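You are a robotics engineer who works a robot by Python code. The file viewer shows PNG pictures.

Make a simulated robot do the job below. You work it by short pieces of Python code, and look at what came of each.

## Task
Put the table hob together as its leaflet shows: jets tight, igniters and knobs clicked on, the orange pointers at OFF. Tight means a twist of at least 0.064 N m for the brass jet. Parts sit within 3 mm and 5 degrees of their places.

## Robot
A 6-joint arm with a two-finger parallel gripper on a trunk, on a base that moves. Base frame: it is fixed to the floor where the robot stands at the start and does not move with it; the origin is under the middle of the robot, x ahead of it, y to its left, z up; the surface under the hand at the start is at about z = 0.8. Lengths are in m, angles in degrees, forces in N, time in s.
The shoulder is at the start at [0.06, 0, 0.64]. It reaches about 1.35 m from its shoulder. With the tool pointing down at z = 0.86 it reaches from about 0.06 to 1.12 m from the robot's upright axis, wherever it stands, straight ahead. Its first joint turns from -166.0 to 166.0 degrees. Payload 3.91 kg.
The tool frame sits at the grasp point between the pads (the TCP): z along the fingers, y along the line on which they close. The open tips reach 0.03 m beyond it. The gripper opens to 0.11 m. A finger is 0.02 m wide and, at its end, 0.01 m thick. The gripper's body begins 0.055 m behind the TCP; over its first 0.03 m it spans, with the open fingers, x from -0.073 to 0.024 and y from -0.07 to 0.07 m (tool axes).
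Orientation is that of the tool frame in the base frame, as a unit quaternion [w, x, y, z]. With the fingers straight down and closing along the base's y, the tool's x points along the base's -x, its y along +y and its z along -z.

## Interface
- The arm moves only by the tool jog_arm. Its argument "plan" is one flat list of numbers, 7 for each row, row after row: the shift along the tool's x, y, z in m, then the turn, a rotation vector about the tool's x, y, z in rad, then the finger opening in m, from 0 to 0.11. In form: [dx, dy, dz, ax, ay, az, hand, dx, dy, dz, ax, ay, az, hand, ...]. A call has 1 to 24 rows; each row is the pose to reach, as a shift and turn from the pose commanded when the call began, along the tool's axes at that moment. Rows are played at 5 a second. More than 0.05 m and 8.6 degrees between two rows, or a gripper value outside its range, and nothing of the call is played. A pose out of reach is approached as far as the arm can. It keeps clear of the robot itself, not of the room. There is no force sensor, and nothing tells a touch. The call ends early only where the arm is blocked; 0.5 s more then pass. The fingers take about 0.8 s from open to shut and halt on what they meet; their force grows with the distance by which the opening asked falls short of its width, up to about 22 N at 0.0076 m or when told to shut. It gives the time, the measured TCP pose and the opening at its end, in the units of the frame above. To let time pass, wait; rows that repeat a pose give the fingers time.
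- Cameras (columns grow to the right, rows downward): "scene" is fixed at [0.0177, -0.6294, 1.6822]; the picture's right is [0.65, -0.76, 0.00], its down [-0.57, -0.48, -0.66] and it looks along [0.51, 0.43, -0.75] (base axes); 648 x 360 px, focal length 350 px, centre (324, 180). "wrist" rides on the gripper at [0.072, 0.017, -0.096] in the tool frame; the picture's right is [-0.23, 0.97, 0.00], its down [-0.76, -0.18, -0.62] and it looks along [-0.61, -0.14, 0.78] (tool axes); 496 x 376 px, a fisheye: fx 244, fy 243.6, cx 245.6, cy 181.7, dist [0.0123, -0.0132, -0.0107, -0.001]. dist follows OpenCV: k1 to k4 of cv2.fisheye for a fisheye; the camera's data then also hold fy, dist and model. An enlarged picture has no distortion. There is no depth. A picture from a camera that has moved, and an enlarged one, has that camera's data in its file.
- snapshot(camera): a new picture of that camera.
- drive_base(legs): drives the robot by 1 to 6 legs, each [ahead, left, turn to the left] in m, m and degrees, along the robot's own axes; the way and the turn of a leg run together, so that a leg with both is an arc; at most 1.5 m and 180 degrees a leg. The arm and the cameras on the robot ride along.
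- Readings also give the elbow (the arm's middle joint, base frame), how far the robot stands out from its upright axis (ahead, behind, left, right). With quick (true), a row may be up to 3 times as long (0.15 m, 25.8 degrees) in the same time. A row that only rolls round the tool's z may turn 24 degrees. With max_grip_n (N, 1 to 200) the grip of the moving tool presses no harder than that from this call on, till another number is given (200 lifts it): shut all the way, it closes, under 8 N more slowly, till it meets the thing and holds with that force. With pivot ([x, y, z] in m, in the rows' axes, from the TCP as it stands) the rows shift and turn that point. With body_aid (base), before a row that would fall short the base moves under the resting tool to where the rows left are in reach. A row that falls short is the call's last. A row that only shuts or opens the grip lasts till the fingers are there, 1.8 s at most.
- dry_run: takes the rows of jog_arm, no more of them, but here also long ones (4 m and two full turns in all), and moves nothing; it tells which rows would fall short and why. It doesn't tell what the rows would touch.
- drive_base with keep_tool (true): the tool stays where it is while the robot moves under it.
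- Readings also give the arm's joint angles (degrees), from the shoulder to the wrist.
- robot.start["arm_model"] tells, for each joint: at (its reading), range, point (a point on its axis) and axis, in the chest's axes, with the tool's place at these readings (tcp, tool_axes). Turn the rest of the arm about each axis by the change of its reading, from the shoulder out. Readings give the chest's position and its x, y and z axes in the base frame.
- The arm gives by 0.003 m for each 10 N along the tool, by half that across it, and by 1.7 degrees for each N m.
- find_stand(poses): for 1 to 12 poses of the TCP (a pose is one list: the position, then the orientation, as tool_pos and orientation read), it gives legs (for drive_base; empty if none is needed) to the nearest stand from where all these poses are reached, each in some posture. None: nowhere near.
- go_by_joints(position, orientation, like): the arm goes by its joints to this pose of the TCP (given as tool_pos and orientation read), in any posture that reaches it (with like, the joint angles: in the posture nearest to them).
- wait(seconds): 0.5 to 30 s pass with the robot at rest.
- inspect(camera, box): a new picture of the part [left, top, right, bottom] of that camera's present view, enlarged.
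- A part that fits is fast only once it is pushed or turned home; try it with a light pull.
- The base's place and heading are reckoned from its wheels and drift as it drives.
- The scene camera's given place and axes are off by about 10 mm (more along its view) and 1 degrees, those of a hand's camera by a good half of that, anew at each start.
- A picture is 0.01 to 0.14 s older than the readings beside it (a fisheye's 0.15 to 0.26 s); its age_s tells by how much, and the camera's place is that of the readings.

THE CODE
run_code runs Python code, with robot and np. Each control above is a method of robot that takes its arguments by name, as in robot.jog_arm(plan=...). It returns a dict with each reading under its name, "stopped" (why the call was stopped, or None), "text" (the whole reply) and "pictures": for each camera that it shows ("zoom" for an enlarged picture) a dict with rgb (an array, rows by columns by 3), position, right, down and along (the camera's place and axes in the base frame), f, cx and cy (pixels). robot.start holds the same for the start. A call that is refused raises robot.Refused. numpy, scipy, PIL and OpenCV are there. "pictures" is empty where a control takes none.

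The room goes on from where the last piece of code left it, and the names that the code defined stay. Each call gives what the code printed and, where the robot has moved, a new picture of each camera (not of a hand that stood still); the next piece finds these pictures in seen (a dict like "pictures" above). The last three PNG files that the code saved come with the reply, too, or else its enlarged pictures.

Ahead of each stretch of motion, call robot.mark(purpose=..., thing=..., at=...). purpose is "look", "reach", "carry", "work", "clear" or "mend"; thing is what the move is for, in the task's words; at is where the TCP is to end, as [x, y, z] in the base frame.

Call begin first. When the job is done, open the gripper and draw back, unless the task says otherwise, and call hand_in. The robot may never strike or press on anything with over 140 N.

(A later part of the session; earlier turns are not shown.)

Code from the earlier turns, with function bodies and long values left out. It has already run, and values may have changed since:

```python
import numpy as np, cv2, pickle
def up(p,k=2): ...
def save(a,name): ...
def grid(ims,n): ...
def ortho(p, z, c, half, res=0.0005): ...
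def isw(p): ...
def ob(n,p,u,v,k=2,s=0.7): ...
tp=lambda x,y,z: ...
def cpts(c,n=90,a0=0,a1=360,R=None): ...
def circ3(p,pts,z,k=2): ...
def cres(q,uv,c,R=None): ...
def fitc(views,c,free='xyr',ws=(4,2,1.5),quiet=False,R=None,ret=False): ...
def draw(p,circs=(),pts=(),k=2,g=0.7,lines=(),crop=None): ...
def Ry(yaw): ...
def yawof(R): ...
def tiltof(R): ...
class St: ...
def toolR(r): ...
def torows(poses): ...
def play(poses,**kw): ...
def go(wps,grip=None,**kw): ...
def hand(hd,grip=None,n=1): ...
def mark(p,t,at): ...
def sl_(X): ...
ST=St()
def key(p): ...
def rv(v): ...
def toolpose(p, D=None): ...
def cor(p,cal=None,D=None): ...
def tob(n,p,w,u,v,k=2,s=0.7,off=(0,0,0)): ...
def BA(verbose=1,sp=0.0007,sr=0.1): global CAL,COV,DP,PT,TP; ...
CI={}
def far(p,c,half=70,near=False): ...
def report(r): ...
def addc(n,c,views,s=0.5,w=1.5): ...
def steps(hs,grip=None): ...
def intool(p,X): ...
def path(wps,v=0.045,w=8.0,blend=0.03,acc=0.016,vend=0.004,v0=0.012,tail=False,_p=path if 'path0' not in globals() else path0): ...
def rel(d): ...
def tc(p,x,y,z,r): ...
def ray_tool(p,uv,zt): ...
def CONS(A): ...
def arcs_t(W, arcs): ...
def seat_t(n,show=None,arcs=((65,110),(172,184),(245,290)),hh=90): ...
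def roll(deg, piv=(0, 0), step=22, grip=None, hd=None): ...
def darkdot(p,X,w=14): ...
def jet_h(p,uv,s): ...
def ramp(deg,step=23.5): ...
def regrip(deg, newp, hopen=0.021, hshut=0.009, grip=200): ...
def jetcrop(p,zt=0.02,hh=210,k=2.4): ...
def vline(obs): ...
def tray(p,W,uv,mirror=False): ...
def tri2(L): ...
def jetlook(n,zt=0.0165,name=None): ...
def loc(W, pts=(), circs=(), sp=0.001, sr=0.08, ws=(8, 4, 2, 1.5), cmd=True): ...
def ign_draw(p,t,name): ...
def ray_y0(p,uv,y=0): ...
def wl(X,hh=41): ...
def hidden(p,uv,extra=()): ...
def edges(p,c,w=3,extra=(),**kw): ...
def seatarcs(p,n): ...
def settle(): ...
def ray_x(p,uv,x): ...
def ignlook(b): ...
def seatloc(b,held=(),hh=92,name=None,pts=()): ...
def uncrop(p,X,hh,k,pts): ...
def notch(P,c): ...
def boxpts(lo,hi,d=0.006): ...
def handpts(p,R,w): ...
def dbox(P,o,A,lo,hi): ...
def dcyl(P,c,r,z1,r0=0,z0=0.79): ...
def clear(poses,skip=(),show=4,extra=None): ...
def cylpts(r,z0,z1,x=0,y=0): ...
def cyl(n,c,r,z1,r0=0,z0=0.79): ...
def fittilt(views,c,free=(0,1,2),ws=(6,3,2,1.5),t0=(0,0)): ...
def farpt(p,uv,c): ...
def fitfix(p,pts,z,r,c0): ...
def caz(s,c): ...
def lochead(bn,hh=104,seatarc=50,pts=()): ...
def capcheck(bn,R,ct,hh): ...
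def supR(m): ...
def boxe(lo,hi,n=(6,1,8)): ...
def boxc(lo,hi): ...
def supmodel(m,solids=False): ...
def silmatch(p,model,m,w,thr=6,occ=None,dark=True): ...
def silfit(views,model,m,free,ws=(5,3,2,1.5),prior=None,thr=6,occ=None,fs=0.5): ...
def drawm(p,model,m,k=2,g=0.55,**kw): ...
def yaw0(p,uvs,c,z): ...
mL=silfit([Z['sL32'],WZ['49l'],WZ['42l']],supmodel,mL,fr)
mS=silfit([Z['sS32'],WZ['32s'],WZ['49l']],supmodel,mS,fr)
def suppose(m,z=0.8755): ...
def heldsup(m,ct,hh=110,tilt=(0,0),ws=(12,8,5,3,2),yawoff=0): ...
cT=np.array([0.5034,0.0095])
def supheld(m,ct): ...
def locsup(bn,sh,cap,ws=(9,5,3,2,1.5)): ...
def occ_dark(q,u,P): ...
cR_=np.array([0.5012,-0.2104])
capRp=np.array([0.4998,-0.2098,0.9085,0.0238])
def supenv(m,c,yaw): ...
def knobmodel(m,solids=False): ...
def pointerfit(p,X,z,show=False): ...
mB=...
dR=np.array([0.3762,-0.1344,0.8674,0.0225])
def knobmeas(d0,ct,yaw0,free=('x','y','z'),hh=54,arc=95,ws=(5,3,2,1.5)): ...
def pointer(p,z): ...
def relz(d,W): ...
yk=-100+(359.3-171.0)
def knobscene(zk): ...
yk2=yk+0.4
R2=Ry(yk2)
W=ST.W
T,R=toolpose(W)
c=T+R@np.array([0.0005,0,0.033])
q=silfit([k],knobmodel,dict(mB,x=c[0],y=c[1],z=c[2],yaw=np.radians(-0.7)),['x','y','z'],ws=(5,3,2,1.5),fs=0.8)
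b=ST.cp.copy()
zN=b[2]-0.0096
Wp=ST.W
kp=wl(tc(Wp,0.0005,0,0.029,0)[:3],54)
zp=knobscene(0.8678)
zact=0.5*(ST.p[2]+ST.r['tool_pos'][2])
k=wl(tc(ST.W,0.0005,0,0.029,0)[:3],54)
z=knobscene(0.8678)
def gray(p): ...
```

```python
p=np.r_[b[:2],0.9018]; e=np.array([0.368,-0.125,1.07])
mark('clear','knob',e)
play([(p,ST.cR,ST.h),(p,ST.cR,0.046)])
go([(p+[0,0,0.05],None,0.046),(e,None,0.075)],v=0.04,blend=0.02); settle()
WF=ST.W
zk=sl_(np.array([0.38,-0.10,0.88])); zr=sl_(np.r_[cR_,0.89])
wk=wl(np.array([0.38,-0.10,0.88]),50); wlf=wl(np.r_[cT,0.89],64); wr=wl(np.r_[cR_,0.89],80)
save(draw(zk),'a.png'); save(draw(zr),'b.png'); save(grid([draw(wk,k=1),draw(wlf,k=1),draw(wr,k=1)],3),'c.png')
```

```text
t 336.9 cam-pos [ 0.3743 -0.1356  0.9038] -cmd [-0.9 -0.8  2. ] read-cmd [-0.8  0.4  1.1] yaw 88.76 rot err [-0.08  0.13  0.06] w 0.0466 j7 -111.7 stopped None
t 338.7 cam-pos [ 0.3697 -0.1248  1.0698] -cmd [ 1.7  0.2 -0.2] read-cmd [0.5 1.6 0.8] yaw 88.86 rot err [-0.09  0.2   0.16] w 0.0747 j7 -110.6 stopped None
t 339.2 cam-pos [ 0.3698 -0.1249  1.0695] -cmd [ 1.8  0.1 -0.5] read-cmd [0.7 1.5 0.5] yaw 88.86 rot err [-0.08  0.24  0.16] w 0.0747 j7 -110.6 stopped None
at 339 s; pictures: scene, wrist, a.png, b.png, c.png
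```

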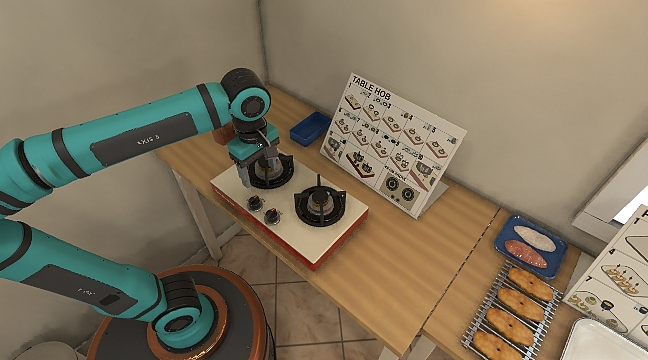

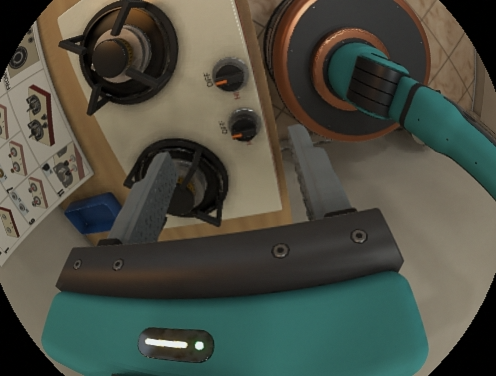

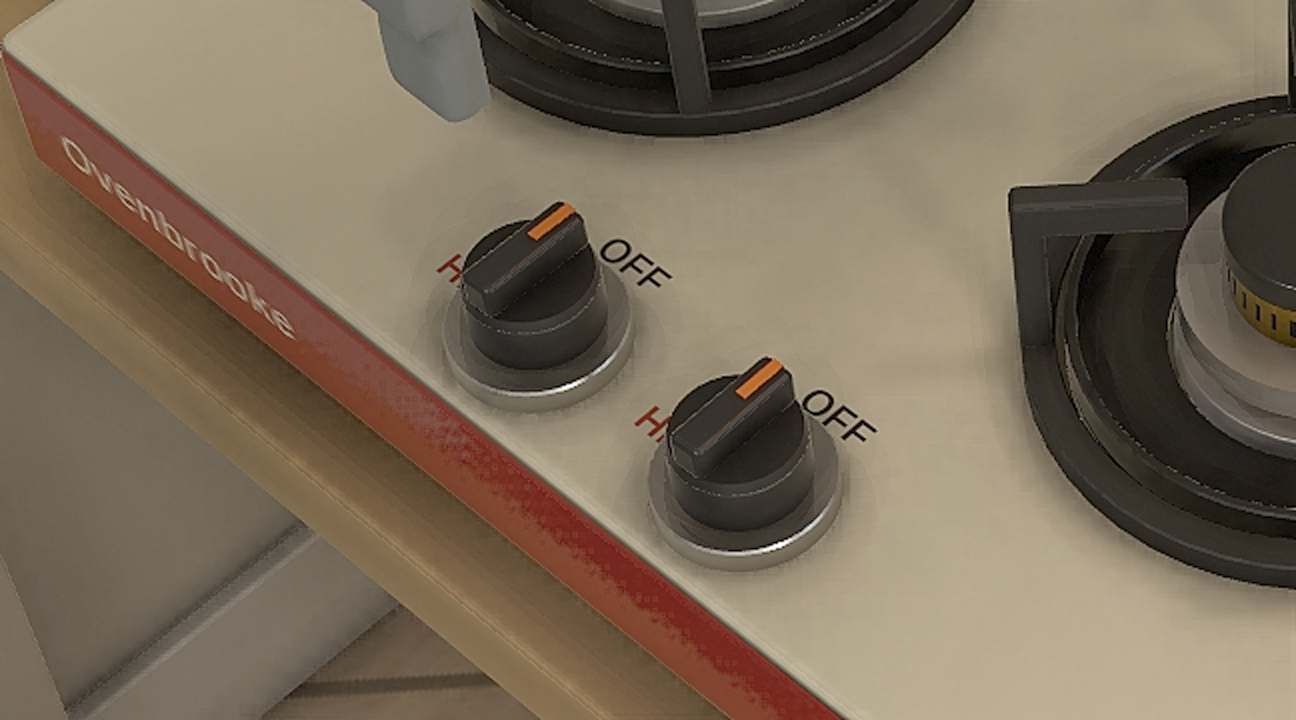

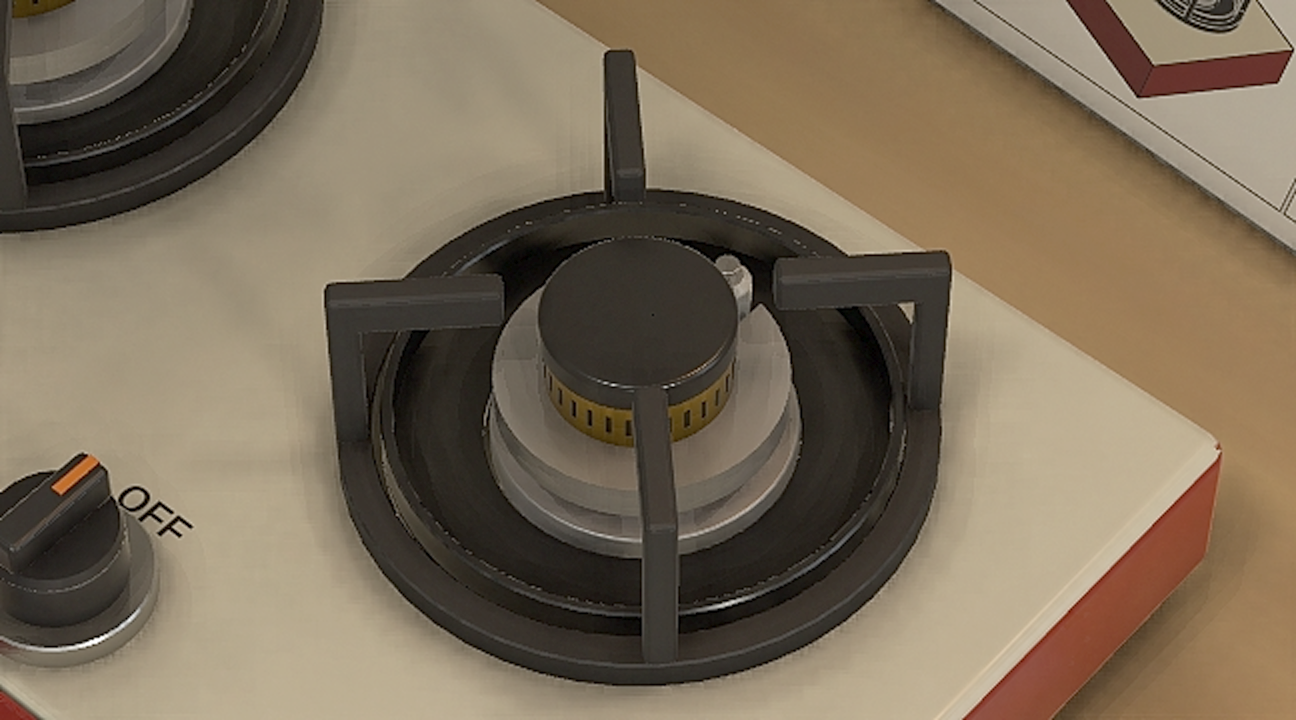

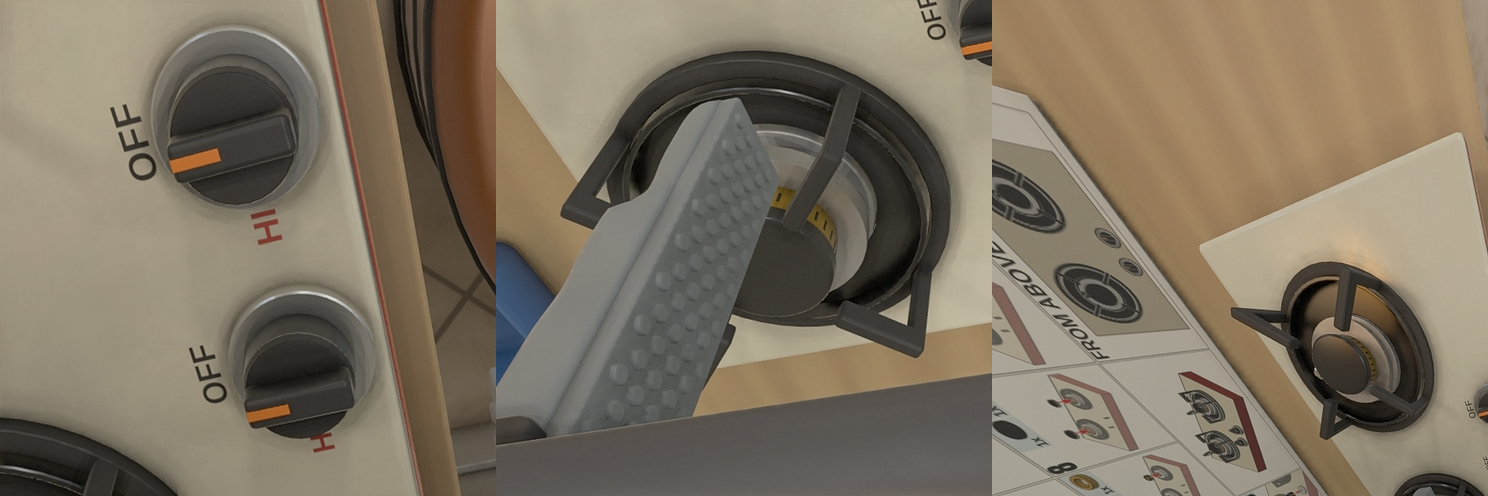

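```python
for nm,X in(('L',[0.386,-0.0627,0.8955]),('R',[0.3857,-0.1347,0.8955])):
    for v in (wk,zk):
        c,a,_=pointerfit(v,np.array(X),0.8955); print(nm,'pointer az %.1f'%((a+90)%180-90),c)
print('spindle line az',np.degrees(np.arctan2(*(PT['studL']-PT['studR'])[1::-1]))-90)
fr_=silfit([zr],supmodel,dict(mS,x=0.5,y=-0.21,z=0.8595,yaw=np.radians(44.4),tx=0,ty=0),['x','y','yaw'],ws=(3,2,1.5),thr=12)
fr2=silfit([zr,wr],supmodel,fr_,['x','y','z','yaw','tx','ty'],ws=(3,2,1.5),thr=12)
zl=sl_(np.r_[cT,0.89]); fl_=silfit([zl,wlf],supmodel,dict(mL,x=0.5035,y=0.0098,z=0.8595,yaw=np.radians(44.05),tx=0,ty=0),['x','y','yaw'],ws=(3,2,1.5),thr=12)
a1=caz(zr,CI['headR'])
print('cap R',fitc([(zr,dict(arcs=((a1+80,a1+280),)))],capRp,'xy',ws=(2,1.5),quiet=True),'head R',fitc([(zr,dict(arcs=((a1-100,a1-15),(a1+20,a1+100)),))],CI['headR'],'xy',ws=(2,1.5),quiet=True),'seat R',fitc([(zr,dict(arcs=((a1-70,a1-12),(a1+20,a1+70)),))],CI['seatR'],'xy',ws=(2,1.5),quiet=True))
S1=robot.snapshot(camera='scene')['pictures']['scene']; S00=robot.start['pictures']['scene']
save(grid([up(S00,1),up(S1,1),cv2.absdiff(S00['rgb'],S1['rgb'])],2),'a.png'); save(draw(zl),'b.png')
```

```text
L pointer az -0.9 [ 0.3854 -0.0635]
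L pointer az -1.0 [ 0.3857 -0.0629]
R pointer az -0.1 [ 0.3847 -0.1353]
R pointer az 0.3 [ 0.3849 -0.1348]
spindle line az -0.5986943162554041
{'x': 0.4997, 'y': -0.2095, 'yaw': 44.46} n [134] med 0.41 inl 0.88
{'x': 0.4991, 'y': -0.2098, 'z': 0.8604, 'yaw': 44.45, 'tx': 0.17, 'ty': -0.02} n [138, 139] med 0.29 inl 0.96
{'x': 0.5031, 'y': 0.0095, 'yaw': 44.0} n [74, 98] med 0.42 inl 0.92
cap R [ 0.499  -0.2098  0.9085  0.0238] head R [ 0.5002 -0.21    0.8851  0.0359] seat R [ 0.501  -0.2103  0.8668  0.0378]
at 339 s; pictures: a.png, b.png
```

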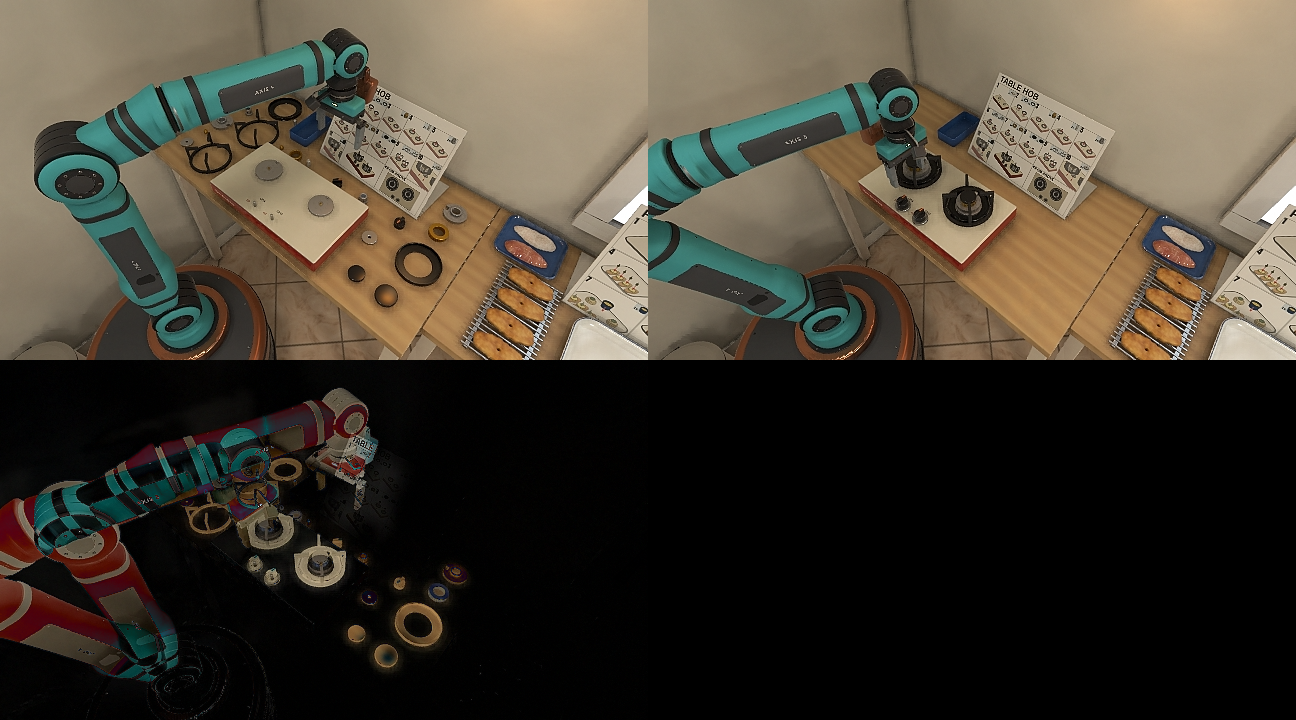

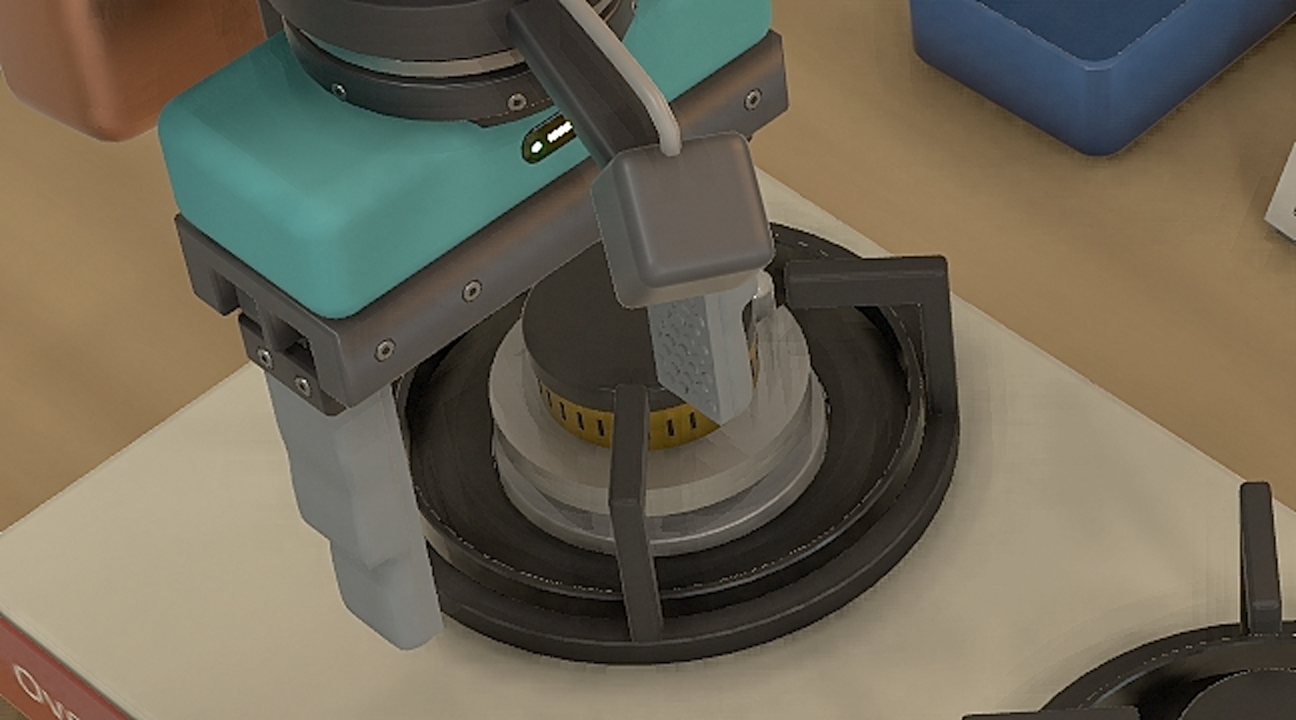

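```python
from PIL import Image
r = robot.snapshot(camera="wrist")
Image.fromarray(r["pictures"]["wrist"]["rgb"]).resize((992,752)).save("final_wrist.png")
r2 = robot.snapshot(camera="scene")
Image.fromarray(r2["pictures"]["scene"]["rgb"]).resize((1296,720)).save("final_scene.png")
print(r2["text"][:800])
```

```text
taken
at 339 s; pictures: final_wrist.png, final_scene.png
```

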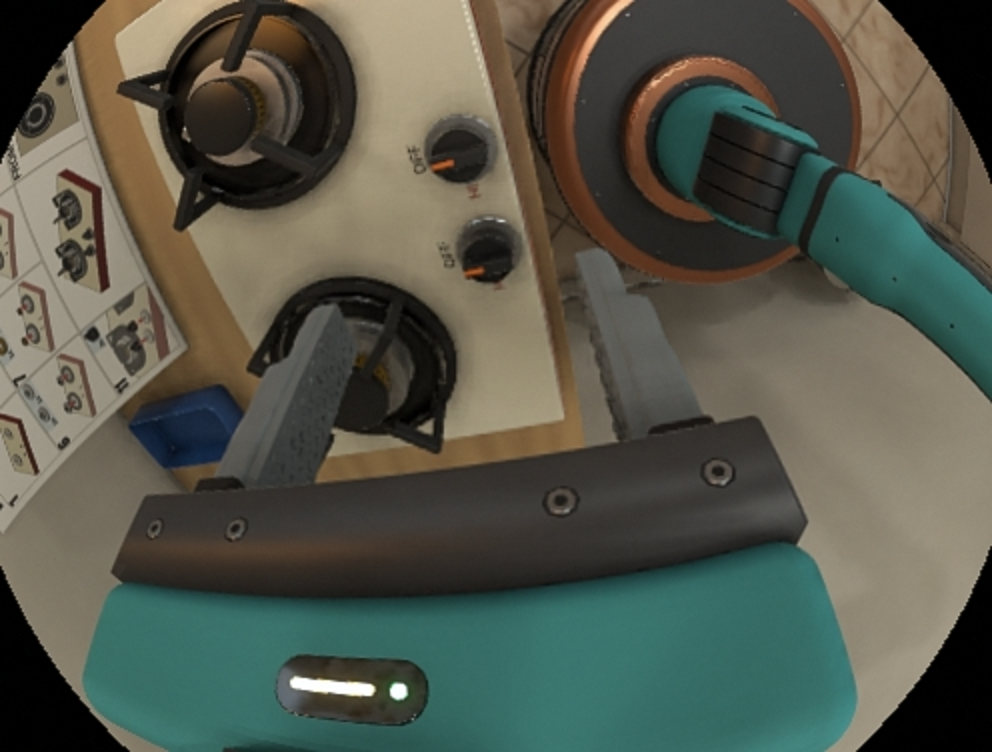

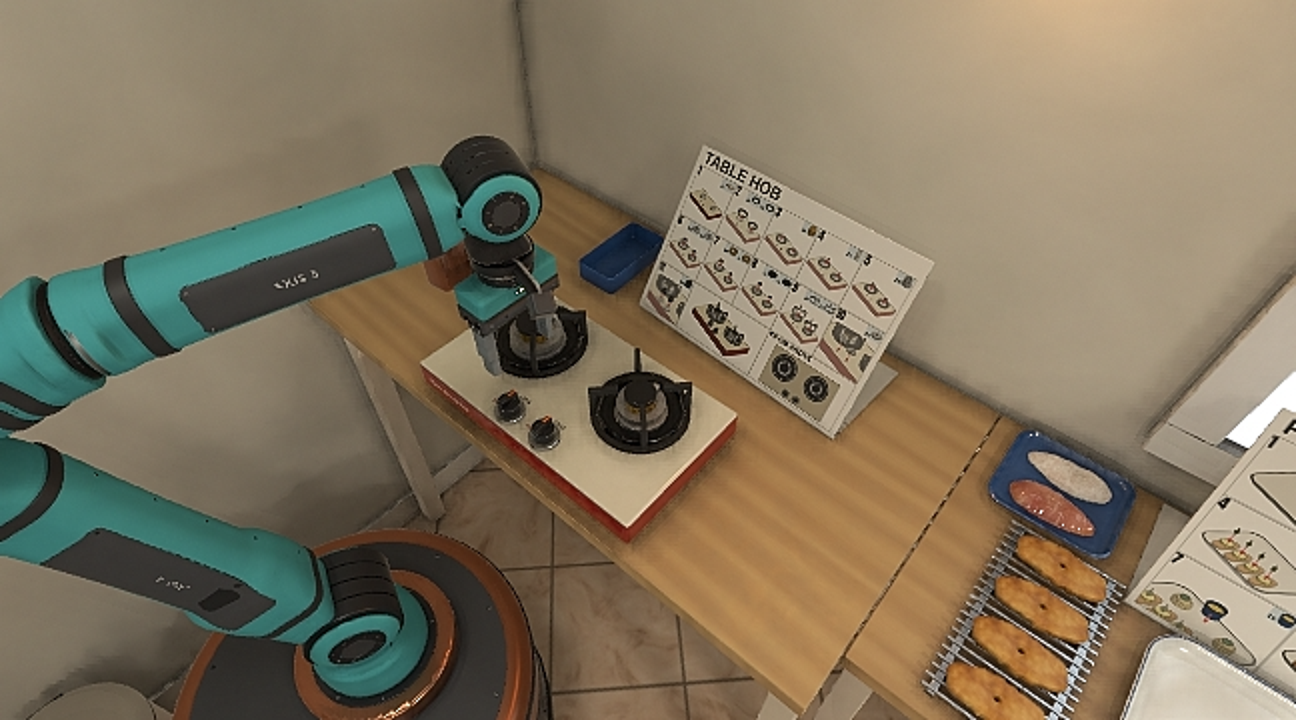

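Request:
hand_in()

```text
Handed in.
```

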